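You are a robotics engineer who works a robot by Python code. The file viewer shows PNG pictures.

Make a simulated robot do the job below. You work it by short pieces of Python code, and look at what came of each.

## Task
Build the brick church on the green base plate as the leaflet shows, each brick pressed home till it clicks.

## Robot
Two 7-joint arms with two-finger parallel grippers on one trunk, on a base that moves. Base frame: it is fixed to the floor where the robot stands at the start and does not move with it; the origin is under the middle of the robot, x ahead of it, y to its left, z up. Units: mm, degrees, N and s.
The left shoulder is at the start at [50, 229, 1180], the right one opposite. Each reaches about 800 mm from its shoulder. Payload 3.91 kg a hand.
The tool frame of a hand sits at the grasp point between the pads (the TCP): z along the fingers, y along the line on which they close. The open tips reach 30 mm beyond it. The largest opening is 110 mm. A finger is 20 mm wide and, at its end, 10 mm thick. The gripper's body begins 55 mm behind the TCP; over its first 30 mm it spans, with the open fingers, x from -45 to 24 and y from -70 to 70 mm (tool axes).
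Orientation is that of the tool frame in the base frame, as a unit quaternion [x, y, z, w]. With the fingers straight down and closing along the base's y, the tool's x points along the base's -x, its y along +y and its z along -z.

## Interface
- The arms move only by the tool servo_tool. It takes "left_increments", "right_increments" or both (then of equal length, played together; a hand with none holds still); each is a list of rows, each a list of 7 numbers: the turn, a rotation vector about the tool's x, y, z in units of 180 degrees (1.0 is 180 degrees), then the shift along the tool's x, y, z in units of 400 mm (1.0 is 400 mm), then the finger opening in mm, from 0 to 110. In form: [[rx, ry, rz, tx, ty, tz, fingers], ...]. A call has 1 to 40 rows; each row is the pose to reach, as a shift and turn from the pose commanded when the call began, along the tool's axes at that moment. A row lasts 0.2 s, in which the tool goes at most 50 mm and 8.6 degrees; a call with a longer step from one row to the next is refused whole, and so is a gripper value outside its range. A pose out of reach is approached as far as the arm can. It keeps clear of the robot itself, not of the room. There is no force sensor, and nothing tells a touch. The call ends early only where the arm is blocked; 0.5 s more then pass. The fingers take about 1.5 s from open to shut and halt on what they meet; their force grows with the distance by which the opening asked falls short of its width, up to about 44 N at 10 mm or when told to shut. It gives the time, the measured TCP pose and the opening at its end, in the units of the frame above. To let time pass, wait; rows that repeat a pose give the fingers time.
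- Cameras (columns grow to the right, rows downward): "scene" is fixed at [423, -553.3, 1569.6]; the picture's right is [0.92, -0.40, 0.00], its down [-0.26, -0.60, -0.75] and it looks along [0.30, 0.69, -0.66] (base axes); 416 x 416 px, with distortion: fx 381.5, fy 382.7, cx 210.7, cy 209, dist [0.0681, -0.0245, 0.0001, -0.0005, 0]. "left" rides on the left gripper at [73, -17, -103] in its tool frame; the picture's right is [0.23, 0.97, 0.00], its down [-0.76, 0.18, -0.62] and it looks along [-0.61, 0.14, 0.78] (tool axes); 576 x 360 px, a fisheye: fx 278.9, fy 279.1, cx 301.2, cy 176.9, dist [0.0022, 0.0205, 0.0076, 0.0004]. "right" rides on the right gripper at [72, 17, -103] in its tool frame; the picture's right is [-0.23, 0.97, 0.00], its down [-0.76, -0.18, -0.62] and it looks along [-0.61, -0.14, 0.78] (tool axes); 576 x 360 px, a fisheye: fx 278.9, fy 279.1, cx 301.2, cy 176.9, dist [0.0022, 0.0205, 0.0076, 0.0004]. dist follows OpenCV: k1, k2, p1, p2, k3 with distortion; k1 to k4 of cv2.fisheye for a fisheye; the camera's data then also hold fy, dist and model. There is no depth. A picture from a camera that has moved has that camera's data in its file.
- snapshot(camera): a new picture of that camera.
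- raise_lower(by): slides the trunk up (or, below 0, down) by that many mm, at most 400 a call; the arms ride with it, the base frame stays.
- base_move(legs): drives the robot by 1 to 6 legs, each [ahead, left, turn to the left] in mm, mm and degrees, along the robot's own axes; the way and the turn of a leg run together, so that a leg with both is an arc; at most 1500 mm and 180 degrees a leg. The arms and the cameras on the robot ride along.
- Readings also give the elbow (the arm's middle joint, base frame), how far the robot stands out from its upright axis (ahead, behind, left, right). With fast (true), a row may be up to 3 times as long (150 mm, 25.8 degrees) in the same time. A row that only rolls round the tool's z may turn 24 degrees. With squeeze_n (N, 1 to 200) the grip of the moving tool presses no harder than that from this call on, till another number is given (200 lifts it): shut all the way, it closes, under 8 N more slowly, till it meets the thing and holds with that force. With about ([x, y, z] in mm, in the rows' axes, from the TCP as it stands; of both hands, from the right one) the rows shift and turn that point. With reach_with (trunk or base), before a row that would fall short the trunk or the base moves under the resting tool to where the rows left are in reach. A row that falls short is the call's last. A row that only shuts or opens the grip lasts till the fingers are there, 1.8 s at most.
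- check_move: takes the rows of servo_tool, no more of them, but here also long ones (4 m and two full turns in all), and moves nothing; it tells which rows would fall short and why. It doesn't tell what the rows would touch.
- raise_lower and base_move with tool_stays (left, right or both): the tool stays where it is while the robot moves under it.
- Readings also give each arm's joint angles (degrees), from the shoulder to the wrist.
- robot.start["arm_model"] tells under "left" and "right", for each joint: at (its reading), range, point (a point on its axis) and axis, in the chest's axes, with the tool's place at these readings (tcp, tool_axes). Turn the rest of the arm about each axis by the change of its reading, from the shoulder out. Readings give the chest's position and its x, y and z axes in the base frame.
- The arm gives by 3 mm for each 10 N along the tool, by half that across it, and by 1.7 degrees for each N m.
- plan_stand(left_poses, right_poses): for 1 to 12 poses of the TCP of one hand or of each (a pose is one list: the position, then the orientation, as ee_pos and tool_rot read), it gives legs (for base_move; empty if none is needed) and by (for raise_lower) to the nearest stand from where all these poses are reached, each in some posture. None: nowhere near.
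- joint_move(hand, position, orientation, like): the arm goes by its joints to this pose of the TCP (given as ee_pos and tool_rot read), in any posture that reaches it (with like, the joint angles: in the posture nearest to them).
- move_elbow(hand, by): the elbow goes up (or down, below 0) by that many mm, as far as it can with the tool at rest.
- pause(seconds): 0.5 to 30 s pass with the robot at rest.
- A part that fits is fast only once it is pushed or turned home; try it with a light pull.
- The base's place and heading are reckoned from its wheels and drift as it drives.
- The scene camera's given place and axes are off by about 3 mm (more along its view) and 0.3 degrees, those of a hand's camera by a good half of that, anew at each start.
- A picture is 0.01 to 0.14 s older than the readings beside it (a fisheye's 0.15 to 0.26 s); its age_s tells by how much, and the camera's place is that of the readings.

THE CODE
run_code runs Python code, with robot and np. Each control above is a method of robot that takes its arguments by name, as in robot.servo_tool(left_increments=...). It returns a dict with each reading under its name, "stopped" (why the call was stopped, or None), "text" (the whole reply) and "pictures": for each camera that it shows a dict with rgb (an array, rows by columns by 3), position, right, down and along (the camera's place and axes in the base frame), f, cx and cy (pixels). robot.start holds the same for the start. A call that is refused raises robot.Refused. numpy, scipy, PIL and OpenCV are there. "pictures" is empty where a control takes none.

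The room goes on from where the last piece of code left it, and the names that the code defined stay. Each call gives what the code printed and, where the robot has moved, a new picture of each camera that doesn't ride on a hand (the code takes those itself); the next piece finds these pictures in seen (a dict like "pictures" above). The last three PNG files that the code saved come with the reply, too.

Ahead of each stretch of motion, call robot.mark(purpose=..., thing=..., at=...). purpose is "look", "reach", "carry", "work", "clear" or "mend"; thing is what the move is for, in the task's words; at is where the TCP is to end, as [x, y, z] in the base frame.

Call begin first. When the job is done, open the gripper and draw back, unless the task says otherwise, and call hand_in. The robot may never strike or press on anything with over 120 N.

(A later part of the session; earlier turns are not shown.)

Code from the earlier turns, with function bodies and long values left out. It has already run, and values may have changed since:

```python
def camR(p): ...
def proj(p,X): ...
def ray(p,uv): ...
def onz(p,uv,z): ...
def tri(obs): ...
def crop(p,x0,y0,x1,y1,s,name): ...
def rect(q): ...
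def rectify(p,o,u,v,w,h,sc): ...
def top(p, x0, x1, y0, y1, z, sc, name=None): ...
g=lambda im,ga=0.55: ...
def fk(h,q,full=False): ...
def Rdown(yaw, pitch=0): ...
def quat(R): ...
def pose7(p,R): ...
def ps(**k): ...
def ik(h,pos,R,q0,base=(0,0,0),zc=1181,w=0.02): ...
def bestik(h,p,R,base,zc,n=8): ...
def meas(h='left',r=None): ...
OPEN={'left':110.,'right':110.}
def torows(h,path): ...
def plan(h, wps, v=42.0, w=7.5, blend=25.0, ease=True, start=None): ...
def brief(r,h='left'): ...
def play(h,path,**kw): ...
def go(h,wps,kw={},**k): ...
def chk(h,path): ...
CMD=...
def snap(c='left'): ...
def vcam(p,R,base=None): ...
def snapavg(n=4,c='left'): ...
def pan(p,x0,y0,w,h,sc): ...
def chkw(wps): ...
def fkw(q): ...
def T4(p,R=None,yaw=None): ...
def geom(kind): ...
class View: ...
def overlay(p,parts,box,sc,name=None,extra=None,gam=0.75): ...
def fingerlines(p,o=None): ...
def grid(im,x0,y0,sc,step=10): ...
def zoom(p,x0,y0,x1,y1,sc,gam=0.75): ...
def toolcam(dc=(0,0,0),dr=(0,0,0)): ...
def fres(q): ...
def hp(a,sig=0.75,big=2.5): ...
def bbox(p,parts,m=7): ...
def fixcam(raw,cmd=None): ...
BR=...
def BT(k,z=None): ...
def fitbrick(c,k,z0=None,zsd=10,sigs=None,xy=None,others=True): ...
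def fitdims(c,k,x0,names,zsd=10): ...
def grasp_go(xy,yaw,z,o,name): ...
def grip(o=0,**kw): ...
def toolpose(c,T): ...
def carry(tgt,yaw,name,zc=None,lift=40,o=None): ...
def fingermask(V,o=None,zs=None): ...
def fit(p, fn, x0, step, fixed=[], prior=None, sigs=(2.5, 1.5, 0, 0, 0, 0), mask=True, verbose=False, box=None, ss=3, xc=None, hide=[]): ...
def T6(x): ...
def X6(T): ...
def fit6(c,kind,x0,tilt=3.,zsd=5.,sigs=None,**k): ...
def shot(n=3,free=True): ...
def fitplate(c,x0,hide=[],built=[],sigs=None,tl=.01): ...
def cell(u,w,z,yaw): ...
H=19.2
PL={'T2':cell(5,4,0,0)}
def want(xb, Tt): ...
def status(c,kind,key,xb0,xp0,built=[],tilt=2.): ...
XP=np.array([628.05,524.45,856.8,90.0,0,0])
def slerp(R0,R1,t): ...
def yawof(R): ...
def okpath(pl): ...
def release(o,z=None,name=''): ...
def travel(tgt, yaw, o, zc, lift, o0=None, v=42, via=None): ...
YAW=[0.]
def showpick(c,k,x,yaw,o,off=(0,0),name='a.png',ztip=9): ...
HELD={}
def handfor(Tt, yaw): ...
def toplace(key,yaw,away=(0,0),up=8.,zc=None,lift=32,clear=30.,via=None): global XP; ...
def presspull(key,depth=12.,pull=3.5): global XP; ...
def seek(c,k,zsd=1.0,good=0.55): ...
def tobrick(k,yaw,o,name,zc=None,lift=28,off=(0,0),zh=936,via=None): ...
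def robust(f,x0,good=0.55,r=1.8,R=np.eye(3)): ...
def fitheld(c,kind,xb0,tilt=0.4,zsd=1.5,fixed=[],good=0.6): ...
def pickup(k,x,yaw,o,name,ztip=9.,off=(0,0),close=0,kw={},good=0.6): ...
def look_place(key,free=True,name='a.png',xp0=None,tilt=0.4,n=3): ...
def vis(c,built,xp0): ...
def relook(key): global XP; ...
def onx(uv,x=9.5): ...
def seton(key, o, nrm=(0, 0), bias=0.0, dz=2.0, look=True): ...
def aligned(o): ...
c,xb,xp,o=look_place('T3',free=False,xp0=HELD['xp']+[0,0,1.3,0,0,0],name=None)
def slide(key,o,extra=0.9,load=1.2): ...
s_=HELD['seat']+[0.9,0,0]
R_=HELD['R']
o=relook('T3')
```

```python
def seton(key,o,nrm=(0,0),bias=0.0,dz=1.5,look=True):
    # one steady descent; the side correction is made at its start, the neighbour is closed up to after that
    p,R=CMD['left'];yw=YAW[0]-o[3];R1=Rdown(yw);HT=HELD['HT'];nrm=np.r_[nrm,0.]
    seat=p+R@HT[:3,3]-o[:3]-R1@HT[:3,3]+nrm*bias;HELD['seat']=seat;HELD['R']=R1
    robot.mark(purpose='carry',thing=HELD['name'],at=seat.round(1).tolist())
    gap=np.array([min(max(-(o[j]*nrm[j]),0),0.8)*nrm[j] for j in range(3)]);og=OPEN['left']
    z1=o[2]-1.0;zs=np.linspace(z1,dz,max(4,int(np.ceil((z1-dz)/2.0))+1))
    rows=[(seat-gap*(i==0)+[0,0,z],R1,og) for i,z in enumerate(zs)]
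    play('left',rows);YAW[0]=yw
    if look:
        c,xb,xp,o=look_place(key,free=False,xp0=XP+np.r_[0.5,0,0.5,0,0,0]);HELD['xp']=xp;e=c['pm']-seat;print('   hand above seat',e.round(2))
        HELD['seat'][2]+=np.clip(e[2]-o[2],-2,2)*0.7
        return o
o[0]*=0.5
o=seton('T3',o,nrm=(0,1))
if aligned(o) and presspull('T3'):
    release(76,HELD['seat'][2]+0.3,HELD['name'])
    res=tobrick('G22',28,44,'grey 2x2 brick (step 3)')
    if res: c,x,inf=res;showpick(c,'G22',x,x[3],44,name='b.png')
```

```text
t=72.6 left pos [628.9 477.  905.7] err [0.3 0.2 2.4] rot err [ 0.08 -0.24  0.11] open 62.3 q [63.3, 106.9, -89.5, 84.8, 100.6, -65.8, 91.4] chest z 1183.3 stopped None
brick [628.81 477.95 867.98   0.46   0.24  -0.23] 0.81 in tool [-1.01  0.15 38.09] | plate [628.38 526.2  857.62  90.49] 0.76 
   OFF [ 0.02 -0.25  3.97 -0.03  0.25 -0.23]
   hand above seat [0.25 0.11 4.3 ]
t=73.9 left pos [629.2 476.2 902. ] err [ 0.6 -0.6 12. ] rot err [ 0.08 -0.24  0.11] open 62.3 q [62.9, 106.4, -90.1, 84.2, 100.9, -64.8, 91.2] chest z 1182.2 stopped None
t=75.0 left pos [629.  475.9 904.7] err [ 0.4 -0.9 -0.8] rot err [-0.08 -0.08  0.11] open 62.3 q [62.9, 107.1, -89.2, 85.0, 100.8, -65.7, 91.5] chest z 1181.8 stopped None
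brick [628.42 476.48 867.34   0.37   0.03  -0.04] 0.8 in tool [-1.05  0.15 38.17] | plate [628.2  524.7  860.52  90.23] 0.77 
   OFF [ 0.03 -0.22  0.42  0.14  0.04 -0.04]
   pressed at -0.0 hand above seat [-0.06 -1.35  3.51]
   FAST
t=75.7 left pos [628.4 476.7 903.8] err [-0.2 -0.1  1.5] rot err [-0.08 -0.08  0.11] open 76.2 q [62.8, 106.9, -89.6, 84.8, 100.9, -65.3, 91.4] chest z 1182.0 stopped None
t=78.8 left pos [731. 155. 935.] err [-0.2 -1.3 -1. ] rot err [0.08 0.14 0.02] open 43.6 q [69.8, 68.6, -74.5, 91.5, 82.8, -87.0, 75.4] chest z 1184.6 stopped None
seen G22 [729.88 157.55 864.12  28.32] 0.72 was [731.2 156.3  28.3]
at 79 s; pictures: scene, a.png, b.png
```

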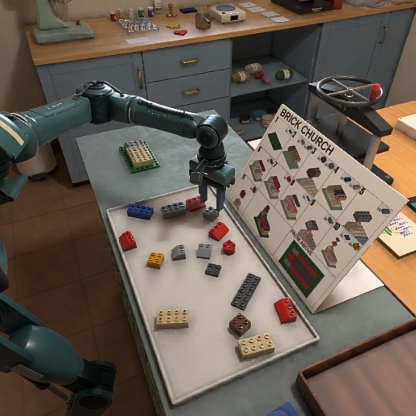

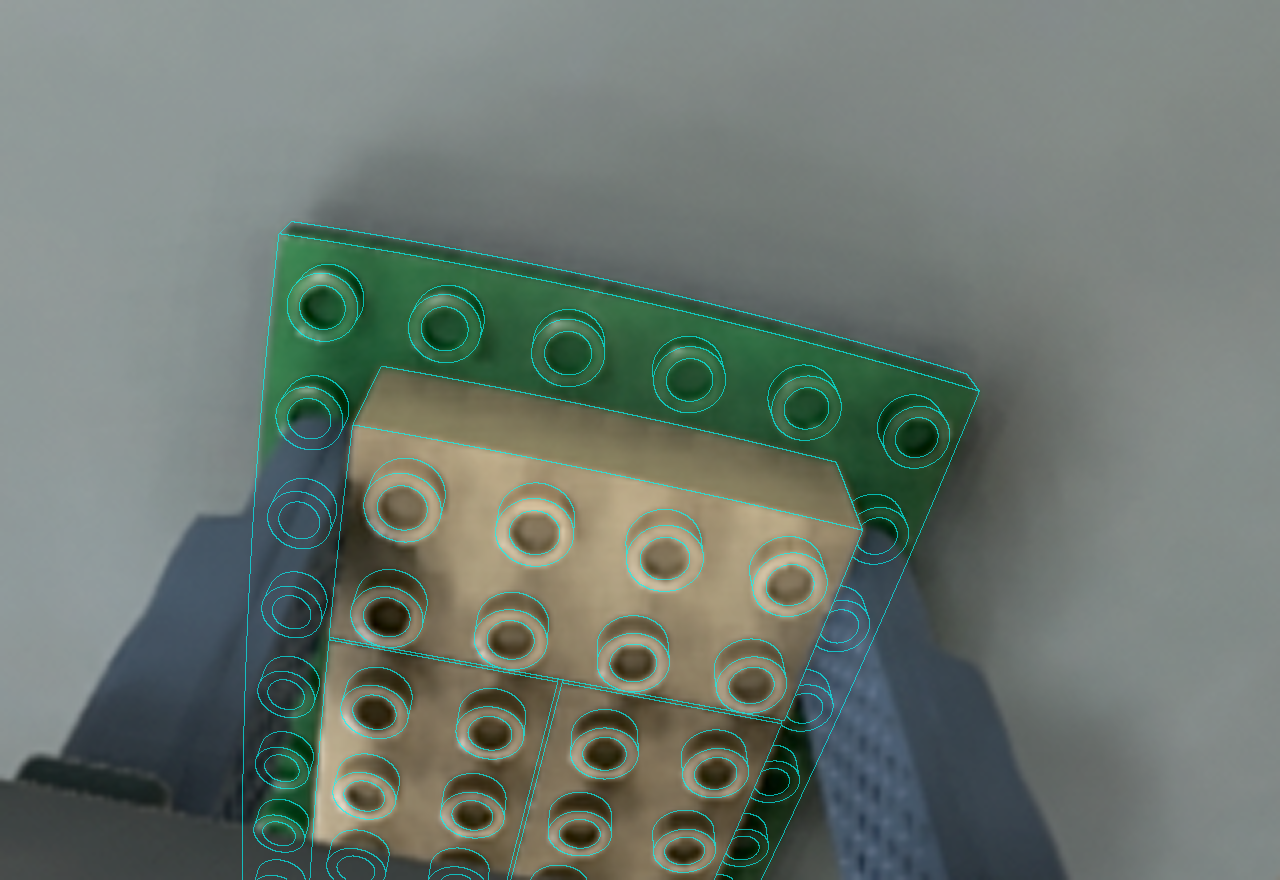

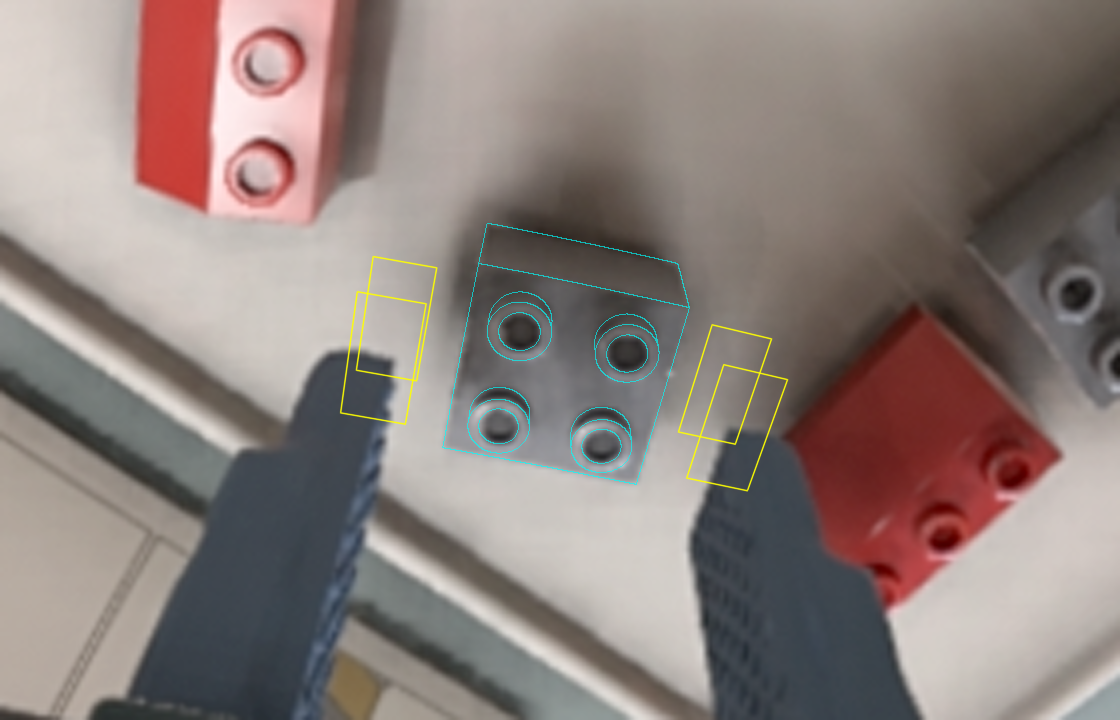

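```python
def toplace(key,yaw,away=(0,0),up=9.5,zc=None,lift=32,clear=30.,via=None):
    global XP
    XP[2]=857.0
    seat,yw=handfor(T6(XP)@PL[key],yaw);h=seat+np.r_[away,up];top_=seat+np.r_[away,max(clear,up+10)]
    p,R=CMD['left'];zc=zc or max(p[2]+lift+8,top_[2]+10)
    u=top_-p;u[2]=0;L=np.linalg.norm(u);u/=L;y0=YAW[0];Y=lambda t:Rdown(y0+(yw-y0)*t)
    b=np.r_[(p+u*50)[:2],min(zc,p[2]+lift+18)];c=np.r_[(top_-u*45)[:2],zc];mid=np.r_[((b+c)/2 if via is None else np.array(via,float))[:2],zc]
    pl=plan('left',[(p+[0,0,lift],R,None,20),(b,Y(.12),None,36),(mid,Y(.55),None),(c,Y(.95),None),(top_+[0,0,4],Y(1),None,24),(top_,Y(1),None,5),(h,Y(1),None,8)],w=8.2)
    if not okpath(pl):return None
    robot.mark(purpose='carry',thing=HELD['name'],at=seat.round(1).tolist())
    play('left',pl);YAW[0]=yw
    return relook(key)
def ready(o): return o is not None and HELD['good'] and np.abs(o[:2]).max()<6.5 and 7<o[2]<14
def finish(key,o,nrm=(0,0),opn=76):
    if not ready(o): print('not ready');return False
    o=seton(key,o,nrm);HELD['o']=o
    if not aligned(o): print('not aligned');return False
    if not presspull(key): return False
    release(opn,HELD['seat'][2]+0.3,HELD['name']);return True
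if pickup('G22',x,x[3],44,'grey 2x2 brick (step 3)'):
    o=toplace('G22',0,clear=22)
    ok=finish('G22',o,opn=43)
```

```text
t=80.6 left pos [730.7 156.5 901.9] err [ 0.8 -1.1 -1.2] rot err [-0.03  0.11 -0.08] open 30.3 q [66.1, 67.9, -75.5, 90.3, 81.2, -82.5, 75.5] chest z 1184.6 stopped None
held [729.98 158.14 864.01  28.34   0.08  -0.14] 0.6 in tool [-0.47  0.48 39.12]
t=84.6 left pos [644.  574.3 931.6] err [0.4 0.7 0.4] rot err [-0.11 -0.    0.04] open 30.3 q [65.5, 101.3, -88.6, 57.9, 106.6, -73.8, -20.2] chest z 1184.2 stopped None
brick [643.85 573.76 892.36  -0.03  -0.33  -0.22] 0.61 in tool [-0.26  0.2  38.85] | plate [629.04 524.3  857.88  90.43] 0.74 
   OFF [-0.82  1.33  8.9  -0.46 -0.31 -0.25]
t=85.7 left pos [645.9 571.6 924.5] err [ 1.5 -0.7  0.7] rot err [-0.11 -0.12  0.15] open 30.3 q [65.2, 100.7, -89.7, 57.7, 107.4, -72.5, -19.6] chest z 1184.3 stopped None
brick [646.52 571.57 886.29   0.47  -0.4   -0.3 ] 0.59 in tool [-0.28  0.18 38.89] | plate [630.83 523.57 857.47  90.44] 0.74 
   OFF [ 0.07 -0.12  3.22  0.03 -0.37 -0.3 ]
   hand above seat [ 1.77 -0.84  2.87]
t=87.0 left pos [645.6 570.9 921.9] err [ 1.2 -1.4 11.8] rot err [ 0.   -0.23  0.15] open 30.3 q [64.9, 100.1, -90.6, 56.8, 108.3, -71.6, -20.2] chest z 1183.6 stopped None
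t=88.2 left pos [644.8 571.5 925.2] err [ 0.4 -0.8 -0.4] rot err [0.   0.   0.15] open 30.3 q [64.9, 100.8, -89.2, 57.8, 107.2, -72.6, -19.5] chest z 1182.9 stopped None
brick [645.81 571.79 886.8    0.58  -0.25   0.03] 0.6 in tool [-0.17  0.2  38.77] | plate [630.25 523.73 861.39  90.49] 0.76 
   OFF [-0.02 -0.08 -0.19  0.09 -0.23  0.02]
   pressed at -0.17 hand above seat [ 1.29 -0.69  3.5 ]
   FAST
t=88.9 left pos [645.6 572.  923. ] err [ 1.2 -0.3  0.6] rot err [-0.11 -0.12  0.15] open 43.2 q [64.8, 100.5, -89.8, 57.5, 107.7, -72.0, -19.7] chest z 1183.0 stopped None
at 89 s; pictures: scene, b.png, a.png
```

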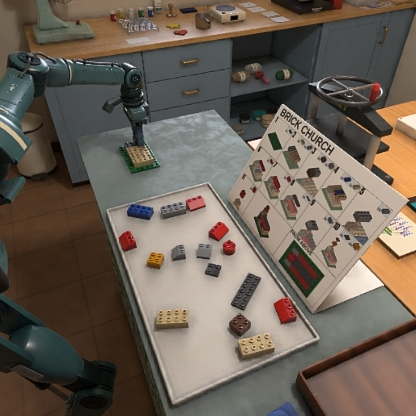

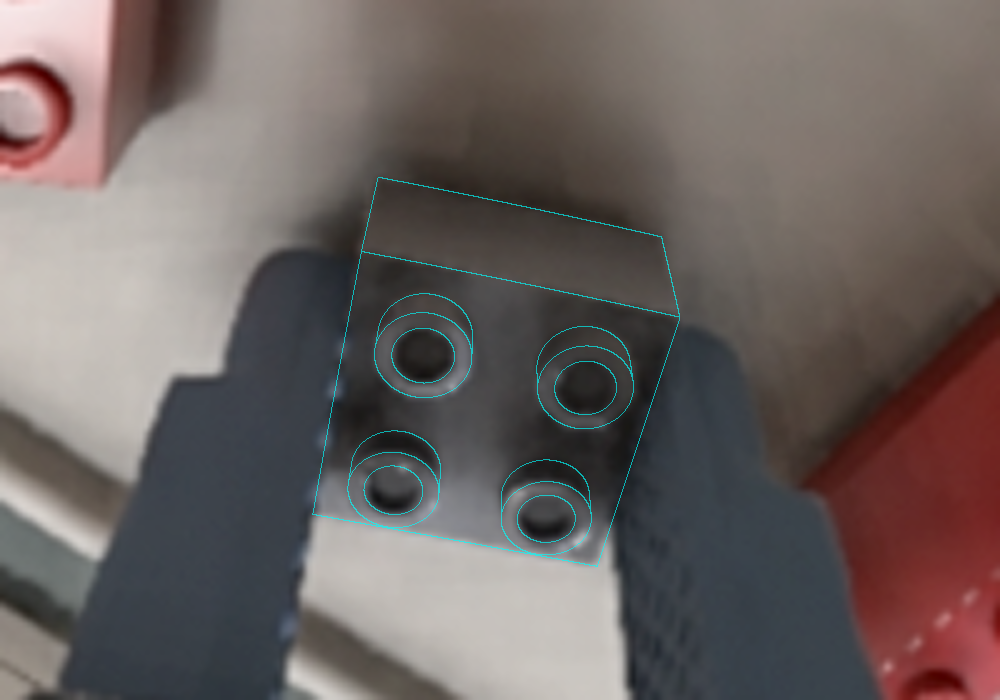

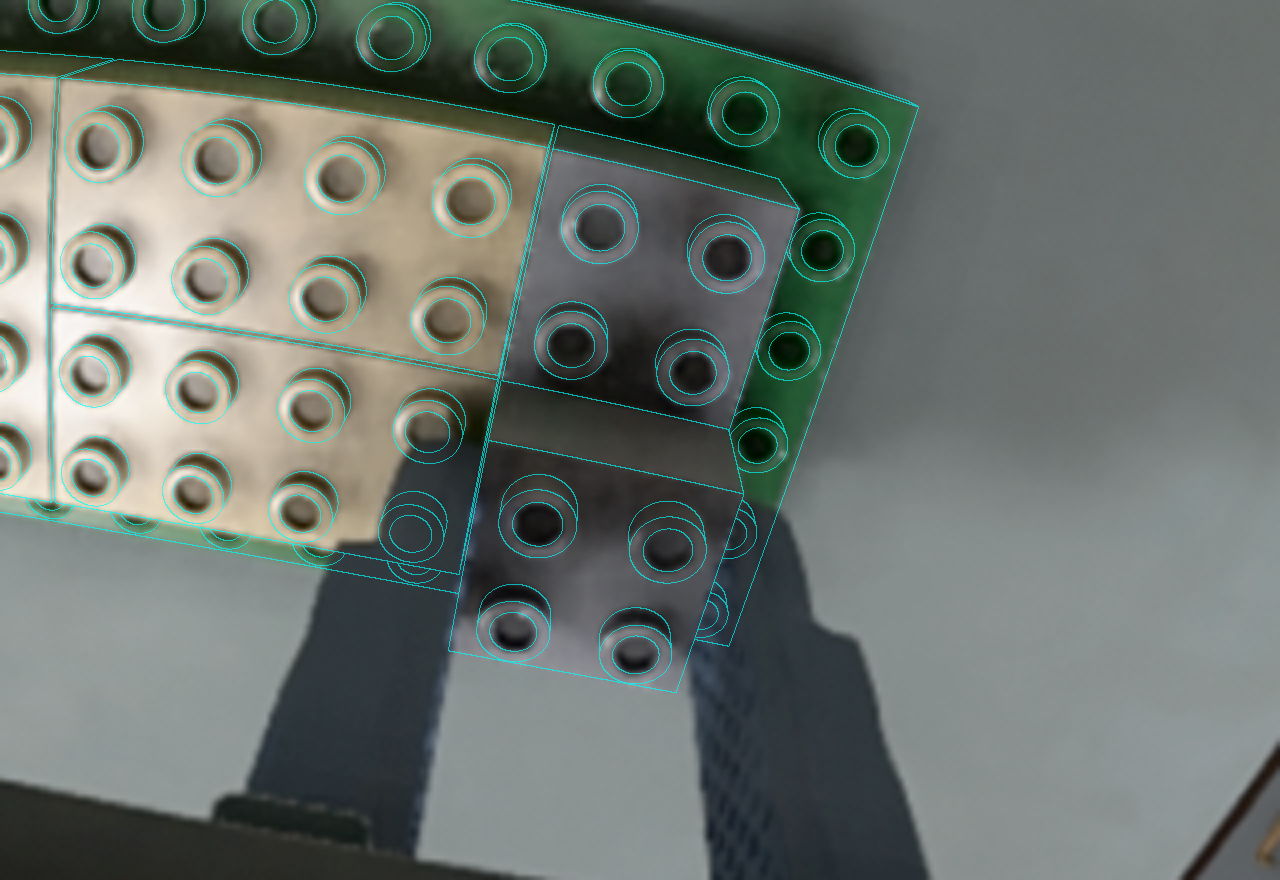

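```python
presspull.__defaults__=(12.,3.0)
res=tobrick('BN',20.6,42,'brown 2x2 brick (step 3)',lift=24)
if res:
    c,x,inf=res;showpick(c,'BN',x,x[3],42,name='b.png')
    for k in ('T5','P26','RS4'):
        xx,ii=seek(c,k,0.3);print(k,xx.round(1),round(ii['expl'],2),np.round(BR[k][1:],1))
        if ii['expl']>0.5:BR[k][1:]=[xx[0],xx[1],xx[3]]
    overlay(c,[BT(k) for k in BR],(0,0,576,240),3,'a.png')
```

```text
t=93.7 left pos [ 650.6 -178.6  934.4] err [ 0.1 -0.5 -1.6] rot err [ 0.11  0.02 -0.21] open 43.2 q [76.0, 19.6, -79.0, 76.2, 75.8, -92.9, 100.8] chest z 1184.1 stopped None
seen BN [ 650.44 -178.69  862.8    19.99] 0.55 was [ 650.5 -178.1   20.6]
T5 [ 657.3 -232.6  863.8   -8.6] 0.8 [ 657.6 -231.5   -8.7]
P26 [ 703.4 -106.1  864.    38. ] 0.83 [ 704.5 -105.    38. ]
RS4 [ 752.7 -186.8  863.6 -101.9] 0.83 [ 757 -184  -98]
at 94 s; pictures: scene, b.png, a.png
```

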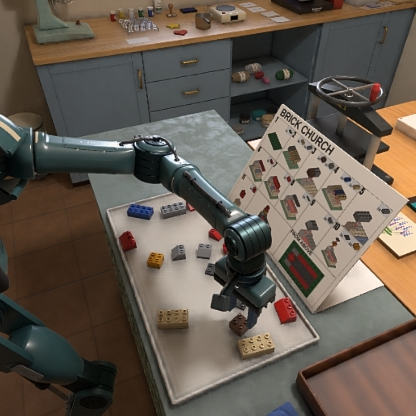

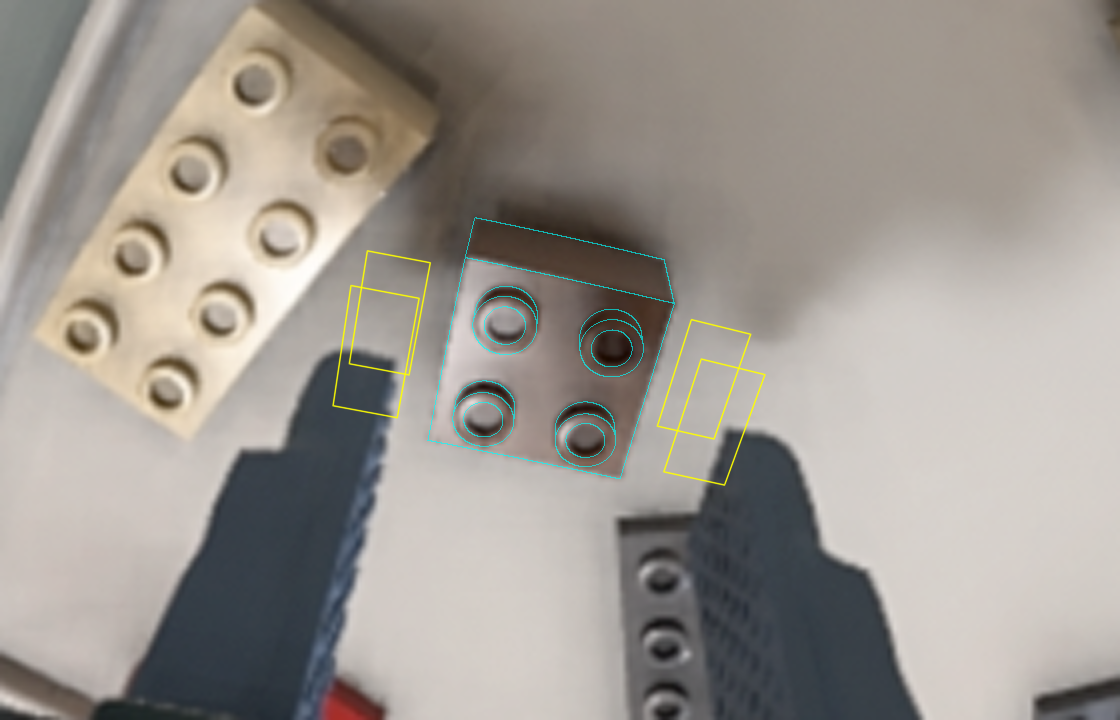

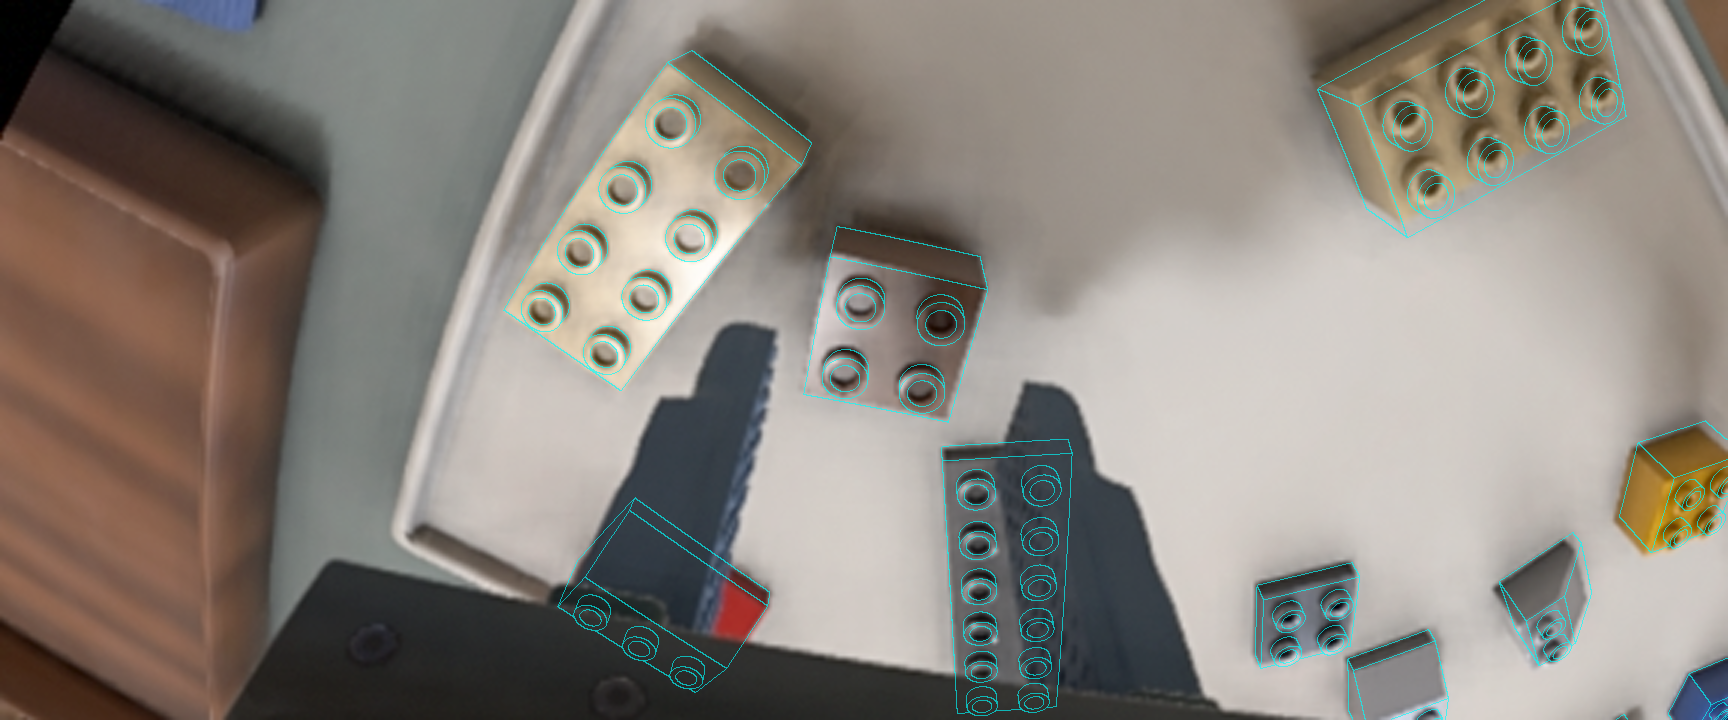

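```python
x[2]=863.6;x[0]-=0.3
if pickup('BN',x,x[3],42,'brown 2x2 brick (step 3)',good=0.55):
    o=toplace('BN',0,away=(-2.5,0))
    ok=finish('BN',o,nrm=(1,0),opn=43)
```

```text
t=95.4 left pos [ 651.  -179.2  901.6] err [ 0.9 -0.5 -1. ] rot err [-0.02  0.11  0.05] open 30.1 q [72.9, 19.0, -80.1, 74.4, 73.5, -89.7, 99.3] chest z 1184.1 stopped None
held [ 649.19 -178.64  863.82   20.34    0.06    0.29] 0.49 in tool [ 0.82  0.36 38.78]
t=100.9 left pos [611.4 570.1 931.4] err [ 0.5 -1.8  0.5] rot err [ 0.11 -0.11 -0.18] open 30.1 q [68.7, 108.0, -92.9, 67.2, 105.6, -71.2, -18.2] chest z 1185.7 stopped None
brick [610.01 572.23 892.52   0.12   0.03  -0.17] 0.58 in tool [ 0.94  0.28 38.36] | plate [629.31 523.82 856.6   90.08] 0.74 
   OFF [-3.23  0.43 10.33  0.04  0.05 -0.19]
t=102.1 left pos [614.1 570.7 924.7] err [-0.  -0.8  2.7] rot err [ 0.11 -0.23 -0.03] open 30.1 q [68.6, 106.9, -94.1, 66.1, 106.3, -70.1, -18.4] chest z 1185.8 stopped None
brick [613.43 571.11 886.33   0.23   0.16  -0.33] 0.57 in tool [ 0.86  0.32 38.52] | plate [629.61 523.79 856.87  90.5 ] 0.73 
   OFF [ 0.25 -0.55  3.88 -0.28  0.18 -0.34]
   hand above seat [ 0.03 -0.77  4.3 ]
t=103.4 left pos [614.7 571.2 920.7] err [ 0.6 -0.3 11.9] rot err [ 0.   -0.23 -0.03] open 30.1 q [68.6, 106.2, -95.1, 65.1, 107.2, -69.4, -19.0] chest z 1185.7 stopped None
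t=104.8 left pos [615.4 572.3 923.7] err [ 1.3  0.8 -0.1] rot err [ 0.23  0.   -0.03] open 30.1 q [68.3, 106.9, -93.8, 66.3, 106.2, -70.2, -18.4] chest z 1184.7 stopped None
brick [615.08 572.75 885.37  -0.02   0.26  -0.25] 0.55 in tool [ 0.72  0.36 38.68] | plate [631.19 524.65 859.74  90.17] 0.75 
   OFF [ 0.03  0.14  0.04 -0.19  0.26 -0.25]
   pressed at -0.14 hand above seat [1.64 0.78 3.21]
   FAST
t=105.5 left pos [613.8 571.5 920.9] err [-0.3  0.  -0.2] rot err [ 0.23 -0.11 -0.03] open 43.6 q [68.2, 106.7, -94.3, 66.1, 106.5, -69.7, -18.5] chest z 1184.8 stopped None
at 106 s; pictures: scene, b.png, a.png
```

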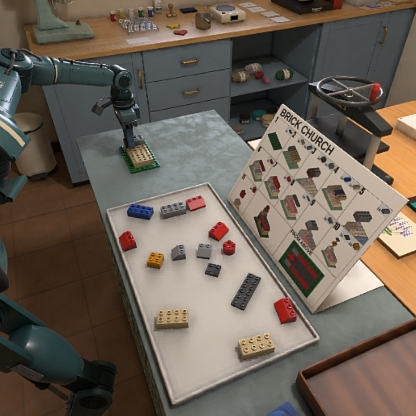

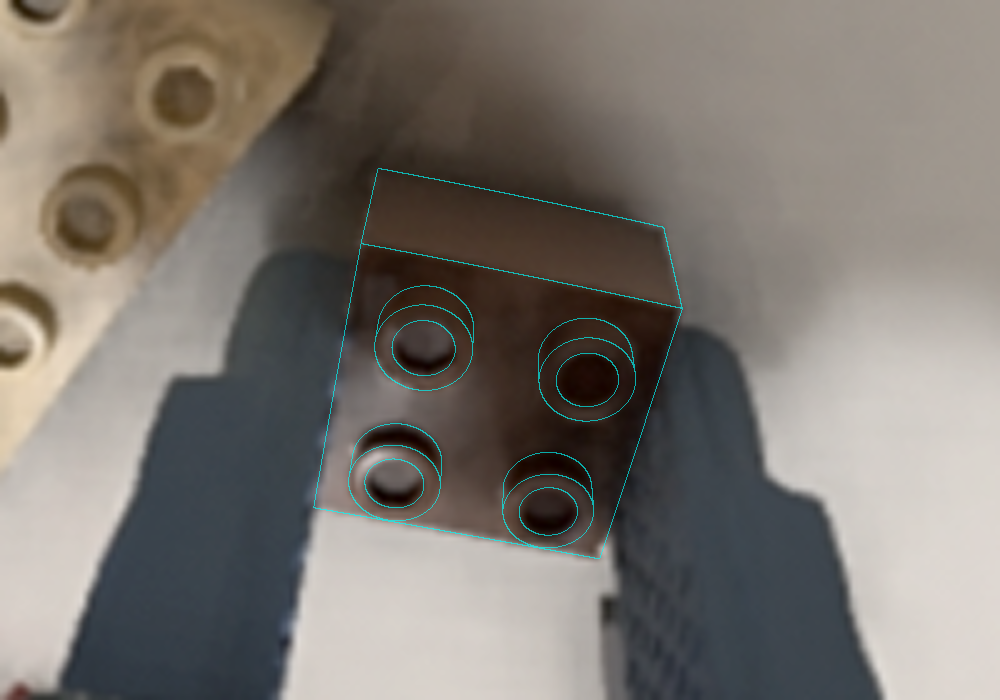

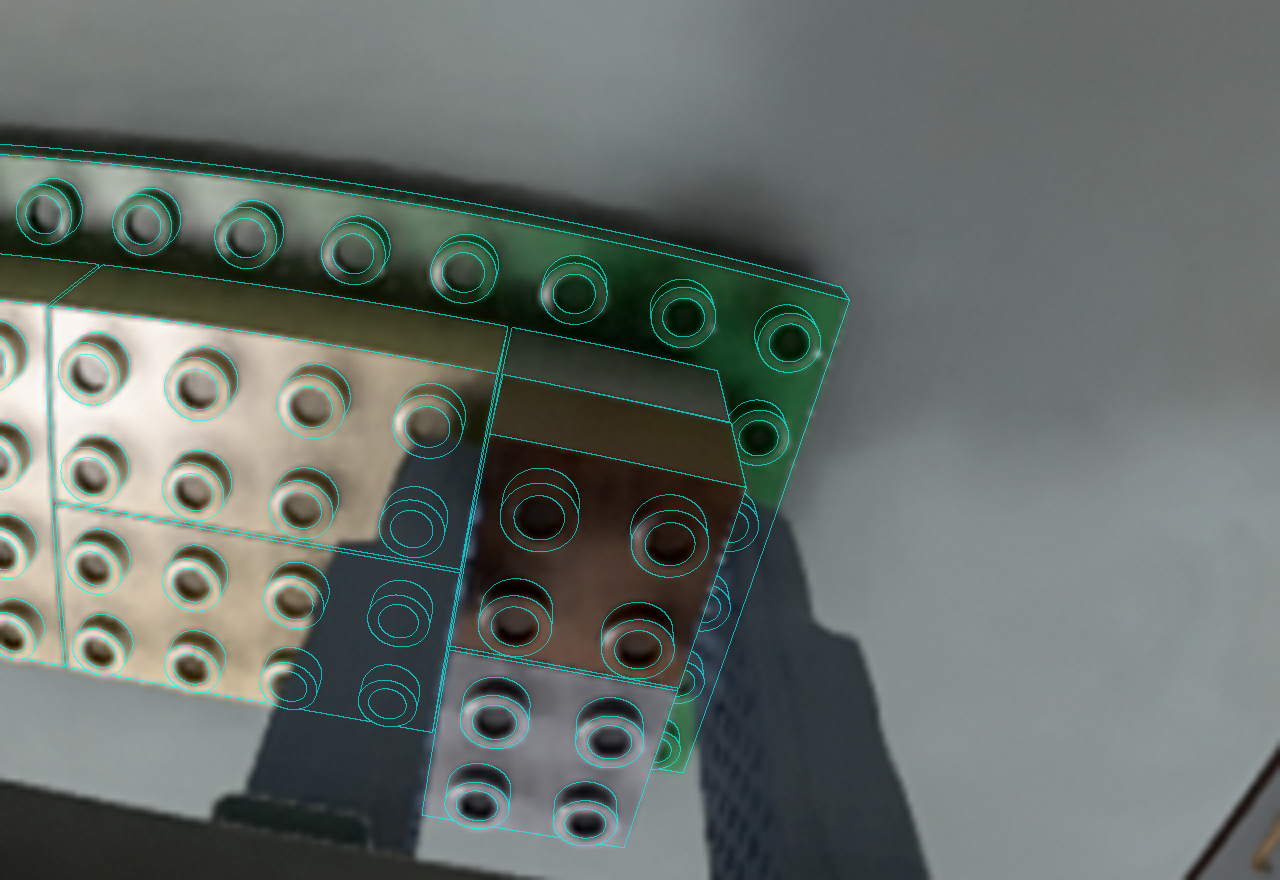

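```python
PL.update(T4=cell(4,3,H,90),BL=cell(6,3,H,90),T5=cell(8,3,H,90),G1=cell(2,3,2*H,90))
BR['T4'][1]-=1.5
res=tobrick('T4',-111,74,'tan 2x4 brick (step 4)',lift=24,via=[610,200,955])
if res: c,x,inf=res;showpick(c,'T4',x,x[3]-90,74,name='b.png')
```

```text
t=110.3 left pos [ 529.  -109.3  936.7] err [-0.2 -1.5  0.7] rot err [ 0.25  0.04 -0.03] open 73.8 q [73.4, 32.7, -81.9, 112.7, 76.8, -94.6, -7.2] chest z 1183.0 stopped None
seen T4 [ 527.51 -110.54  862.92  -20.62] 0.52 was [ 529.2 -107.8  -21.1]
at 110 s; pictures: scene, b.png
```

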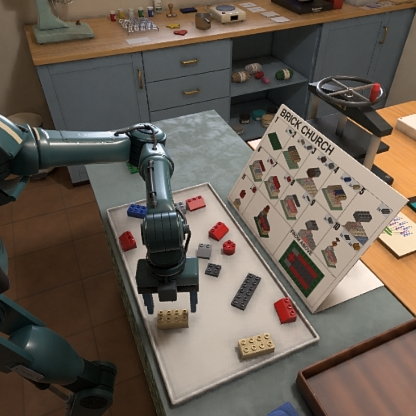

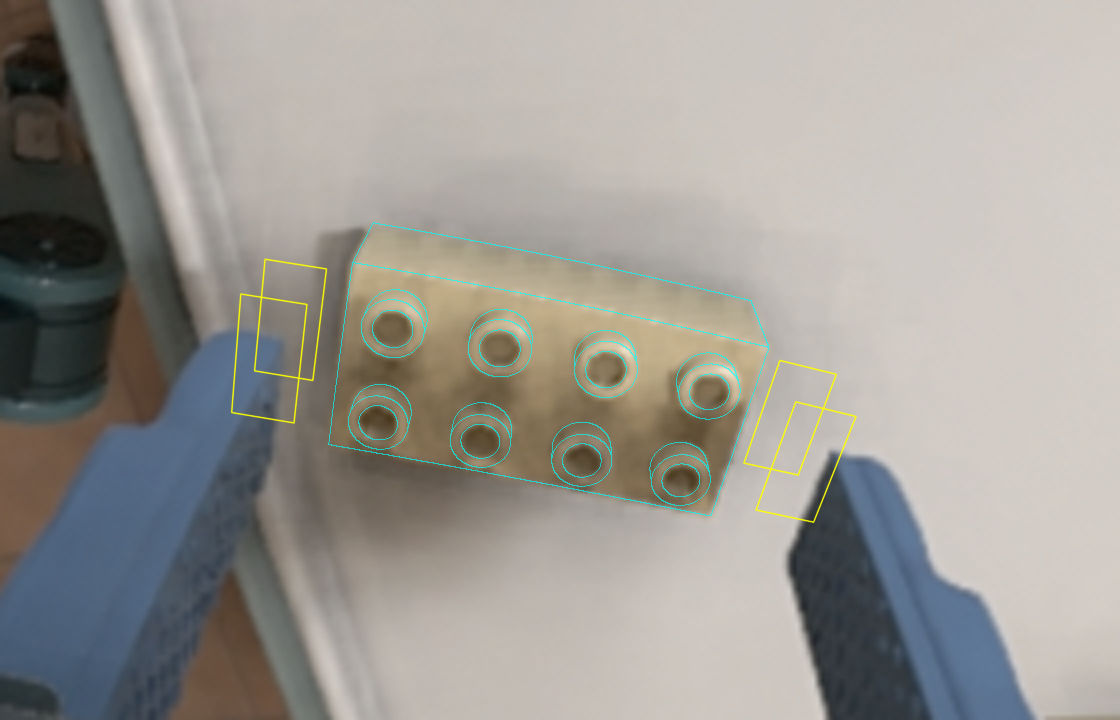

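```python
x[2]=863.2
if pickup('T4',x,x[3]-90,70.5,'tan 2x4 brick (step 4)',ztip=11,good=0.5):
    o=toplace('T4',-90,away=(0,-2.5),via=[610,200,955])
    ok=finish('T4',o,nrm=(0,1))
```

```text
t=112.3 left pos [ 529.4 -111.4  903.8] err [ 1.9 -0.9 -0.4] rot err [ 0.22 -0.12 -0.  ] open 62.4 q [70.9, 32.2, -85.1, 111.1, 73.1, -90.9, -7.3] chest z 1183.4 stopped None
held [ 527.28 -111.78  863.36  -20.74    0.05    0.17] 0.52 in tool [-1.37  0.26 40.84]
t=117.4 left pos [630.4 538.2 934. ] err [ 1.2 -0.5  1.1] rot err [-0.08  0.08  0.17] open 62.4 q [69.8, 106.6, -90.9, 71.7, 102.2, -72.7, -101.1] chest z 1184.6 stopped None
brick [629.51 537.7  892.74   0.29  -0.24  -0.04] 0.62 in tool [-1.03  0.29 40.2 ] | plate [627.44 522.4  856.05  90.16] 0.69 
   OFF [ 2.11 -0.71 11.1   0.13 -0.25 -0.03]
t=118.8 left pos [628.3 538.8 925.4] err [ 1.2 -0.7  2.1] rot err [ 0.16 -0.16  0.14] open 62.4 q [69.6, 106.6, -92.2, 71.8, 102.8, -71.1, -101.3] chest z 1184.7 stopped None
brick [629.21 538.32 886.07   0.22  -0.26  -0.07] 0.67 in tool [-0.96  0.23 40.05] | plate [629.26 522.2  857.07  90.27] 0.68 
   OFF [ 0.03  0.11  3.41 -0.05 -0.27 -0.07]
   hand above seat [ 1.74 -0.25  4.29]
t=120.1 left pos [628.3 539.2 922.9] err [ 1.2 -0.3 12.4] rot err [ 0.08 -0.24  0.14] open 62.4 q [69.4, 106.0, -93.0, 71.1, 103.4, -70.2, -101.7] chest z 1183.3 stopped None
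t=121.4 left pos [627.3 540.5 924.9] err [ 0.2  1.  -0.6] rot err [0.   0.   0.14] open 62.4 q [69.2, 106.6, -92.1, 71.8, 103.0, -71.1, -101.4] chest z 1185.3 stopped None
brick [628.37 539.21 886.21   0.19  -0.03  -0.09] 0.7 in tool [-0.86  0.28 40.02] | plate [628.32 522.99 860.61  90.16] 0.68 
   OFF [ 0.1   0.21  0.    0.02 -0.04 -0.08]
   pressed at 0.45 hand above seat [0.94 0.61 3.77]
   FAST
t=122.0 left pos [628.6 538.9 922.3] err [ 1.5 -0.6 -0.5] rot err [-0.08  0.08  0.14] open 76.4 q [69.2, 106.4, -92.6, 71.6, 103.3, -70.6, -101.5] chest z 1185.4 stopped None
at 122 s; pictures: scene, b.png, a.png
```

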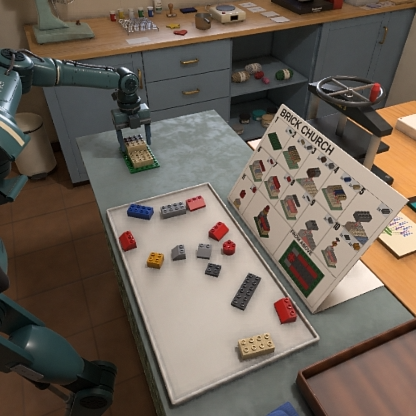

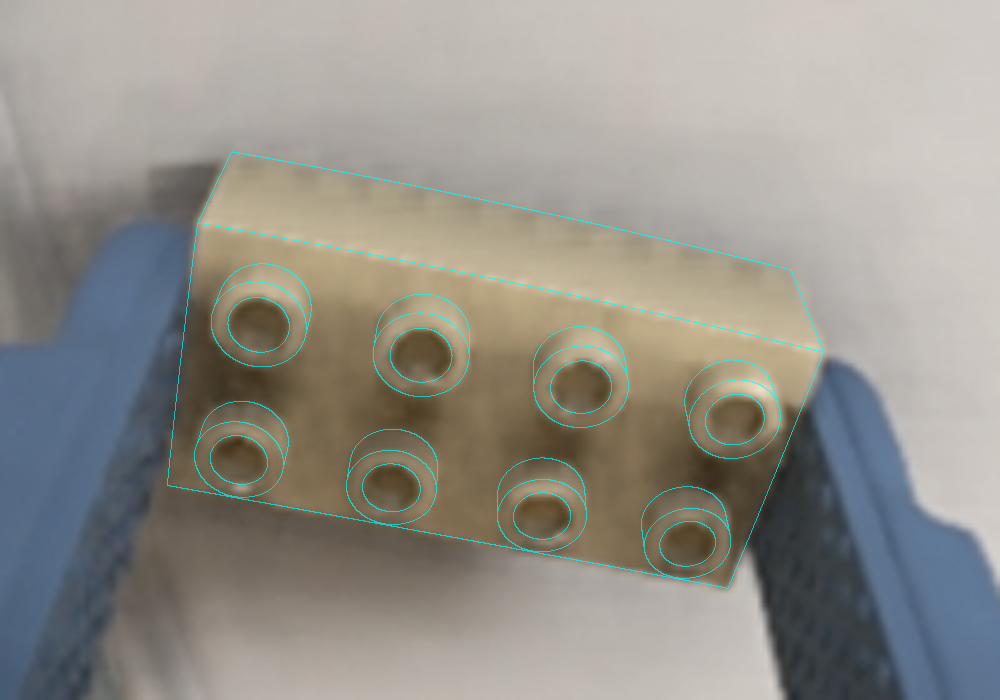

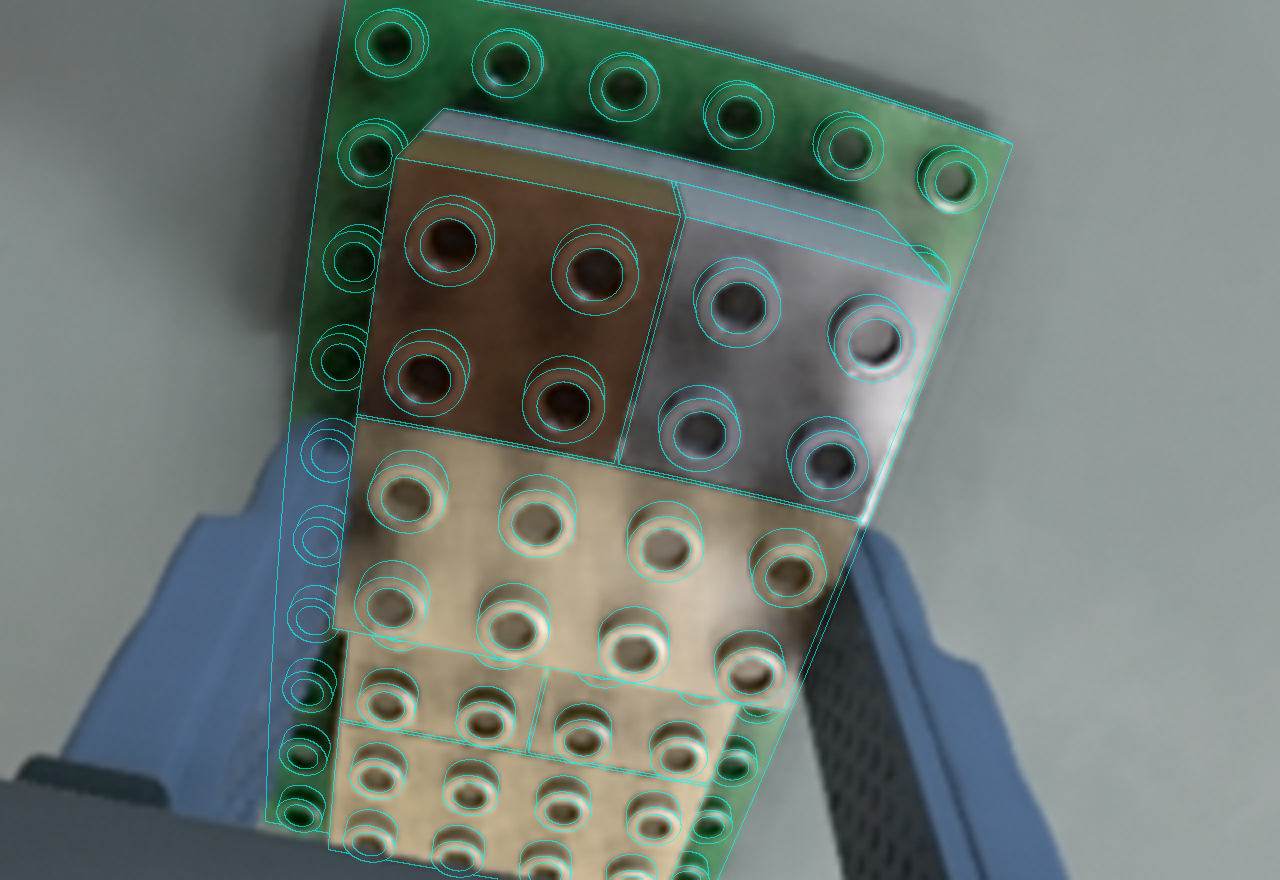

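```python
res=tobrick('BL',-128.3,73,'blue 2x4 brick (step 4)',lift=24)
if res: c,x,inf=res;showpick(c,'BL',x,x[3]-90,73,name='b.png')
```

```text
t=124.9 left pos [558.3 240.4 935.6] err [ 0.2 -0.9 -0.4] rot err [ 0.  0. -0.] open 73.7 q [68.2, 103.8, -84.0, 130.2, 84.0, -75.2, -75.5] chest z 1183.8 stopped None
seen BL [554.92 239.66 862.07 -38.37] 0.71 was [558.1 241.3 -38.3]
at 125 s; pictures: scene, b.png
```

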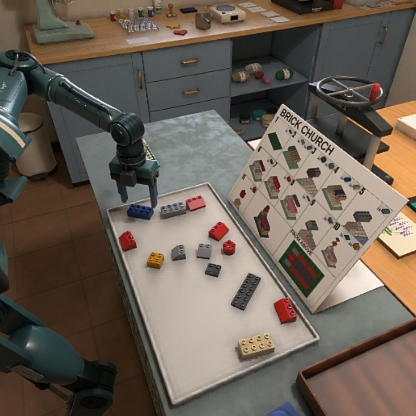

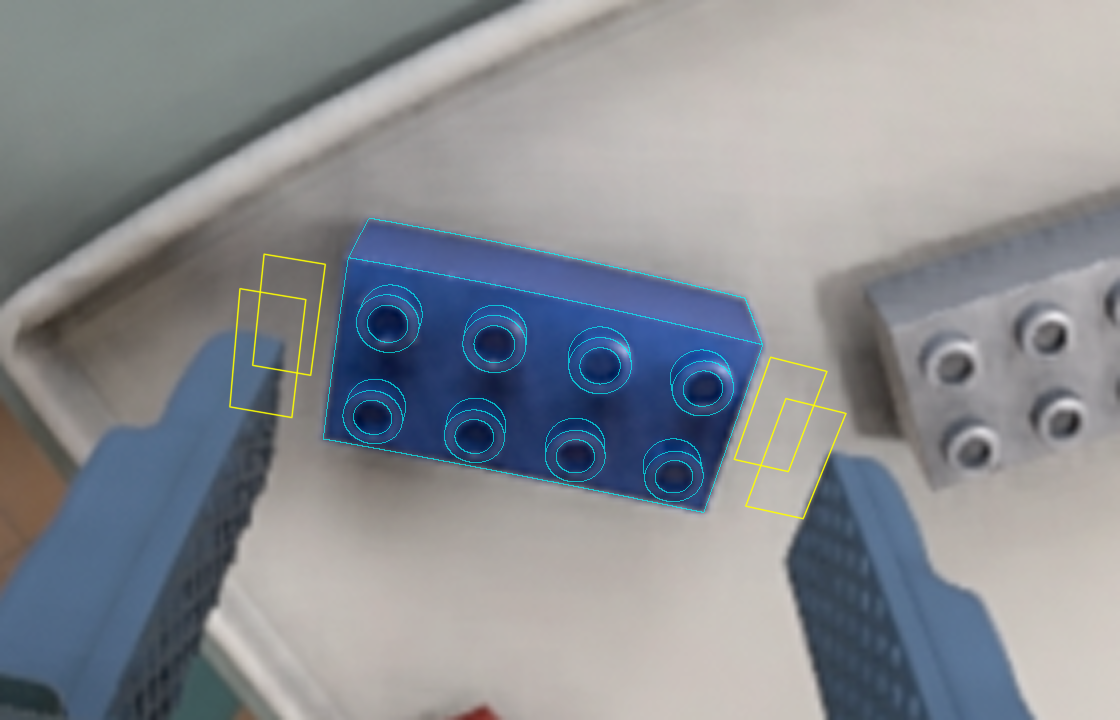

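```python
x[2]=862.6
if pickup('BL',x,x[3]-90,73,'blue 2x4 brick (step 4)',ztip=9.5,good=0.55):
    o=toplace('BL',-90,away=(0,-3))
    if finish('BL',o,nrm=(0,1)):
        res=tobrick('T5',-98.6,76,'last tan 2x4 brick (step 4)',lift=24)
        if res: c,x,inf=res;showpick(c,'T5',x,x[3]-90,76,name='b.png')
```

```text
t=127.0 left pos [555.3 238.9 901.8] err [ 0.4 -0.8 -0.3] rot err [0.   0.   0.07] open 62.1 q [64.6, 101.8, -87.9, 129.1, 79.2, -69.2, -73.6] chest z 1183.8 stopped None
held [554.77 239.12 862.2  -38.44  -0.     0.46] 0.69 in tool [-0.51  0.26 39.9 ]
t=130.5 left pos [627.2 503.  932. ] err [ 0.  -0.9 -0. ] rot err [-0.    0.16 -0.32] open 62.1 q [71.1, 108.0, -91.2, 80.3, 99.3, -72.4, -93.8] chest z 1186.9 stopped None
brick [627.38 503.23 892.17  -0.11  -0.58   0.28] 0.52 in tool [-0.64  0.39 39.83] | plate [626.7  523.32 858.1   90.17] 0.7 
   OFF [ 0.64 -4.1   8.47 -0.29 -0.59  0.28]
t=131.7 left pos [626.1 506.8 926. ] err [-0.4 -1.2  1. ] rot err [ 0.   -0.16 -0.04] open 62.1 q [70.9, 108.0, -92.4, 79.6, 99.9, -70.8, -94.3] chest z 1186.9 stopped None
brick [627.01 507.31 887.75   0.53  -0.24  -0.17] 0.55 in tool [-0.02  0.35 39.08] | plate [627.87 523.08 858.25  90.36] 0.72 
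   OFF [-0.96  0.23  3.9   0.17 -0.24 -0.17]
   hand above seat [ 0.06 -0.7   3.3 ]
not aligned
at 132 s; pictures: scene, b.png, a.png
```

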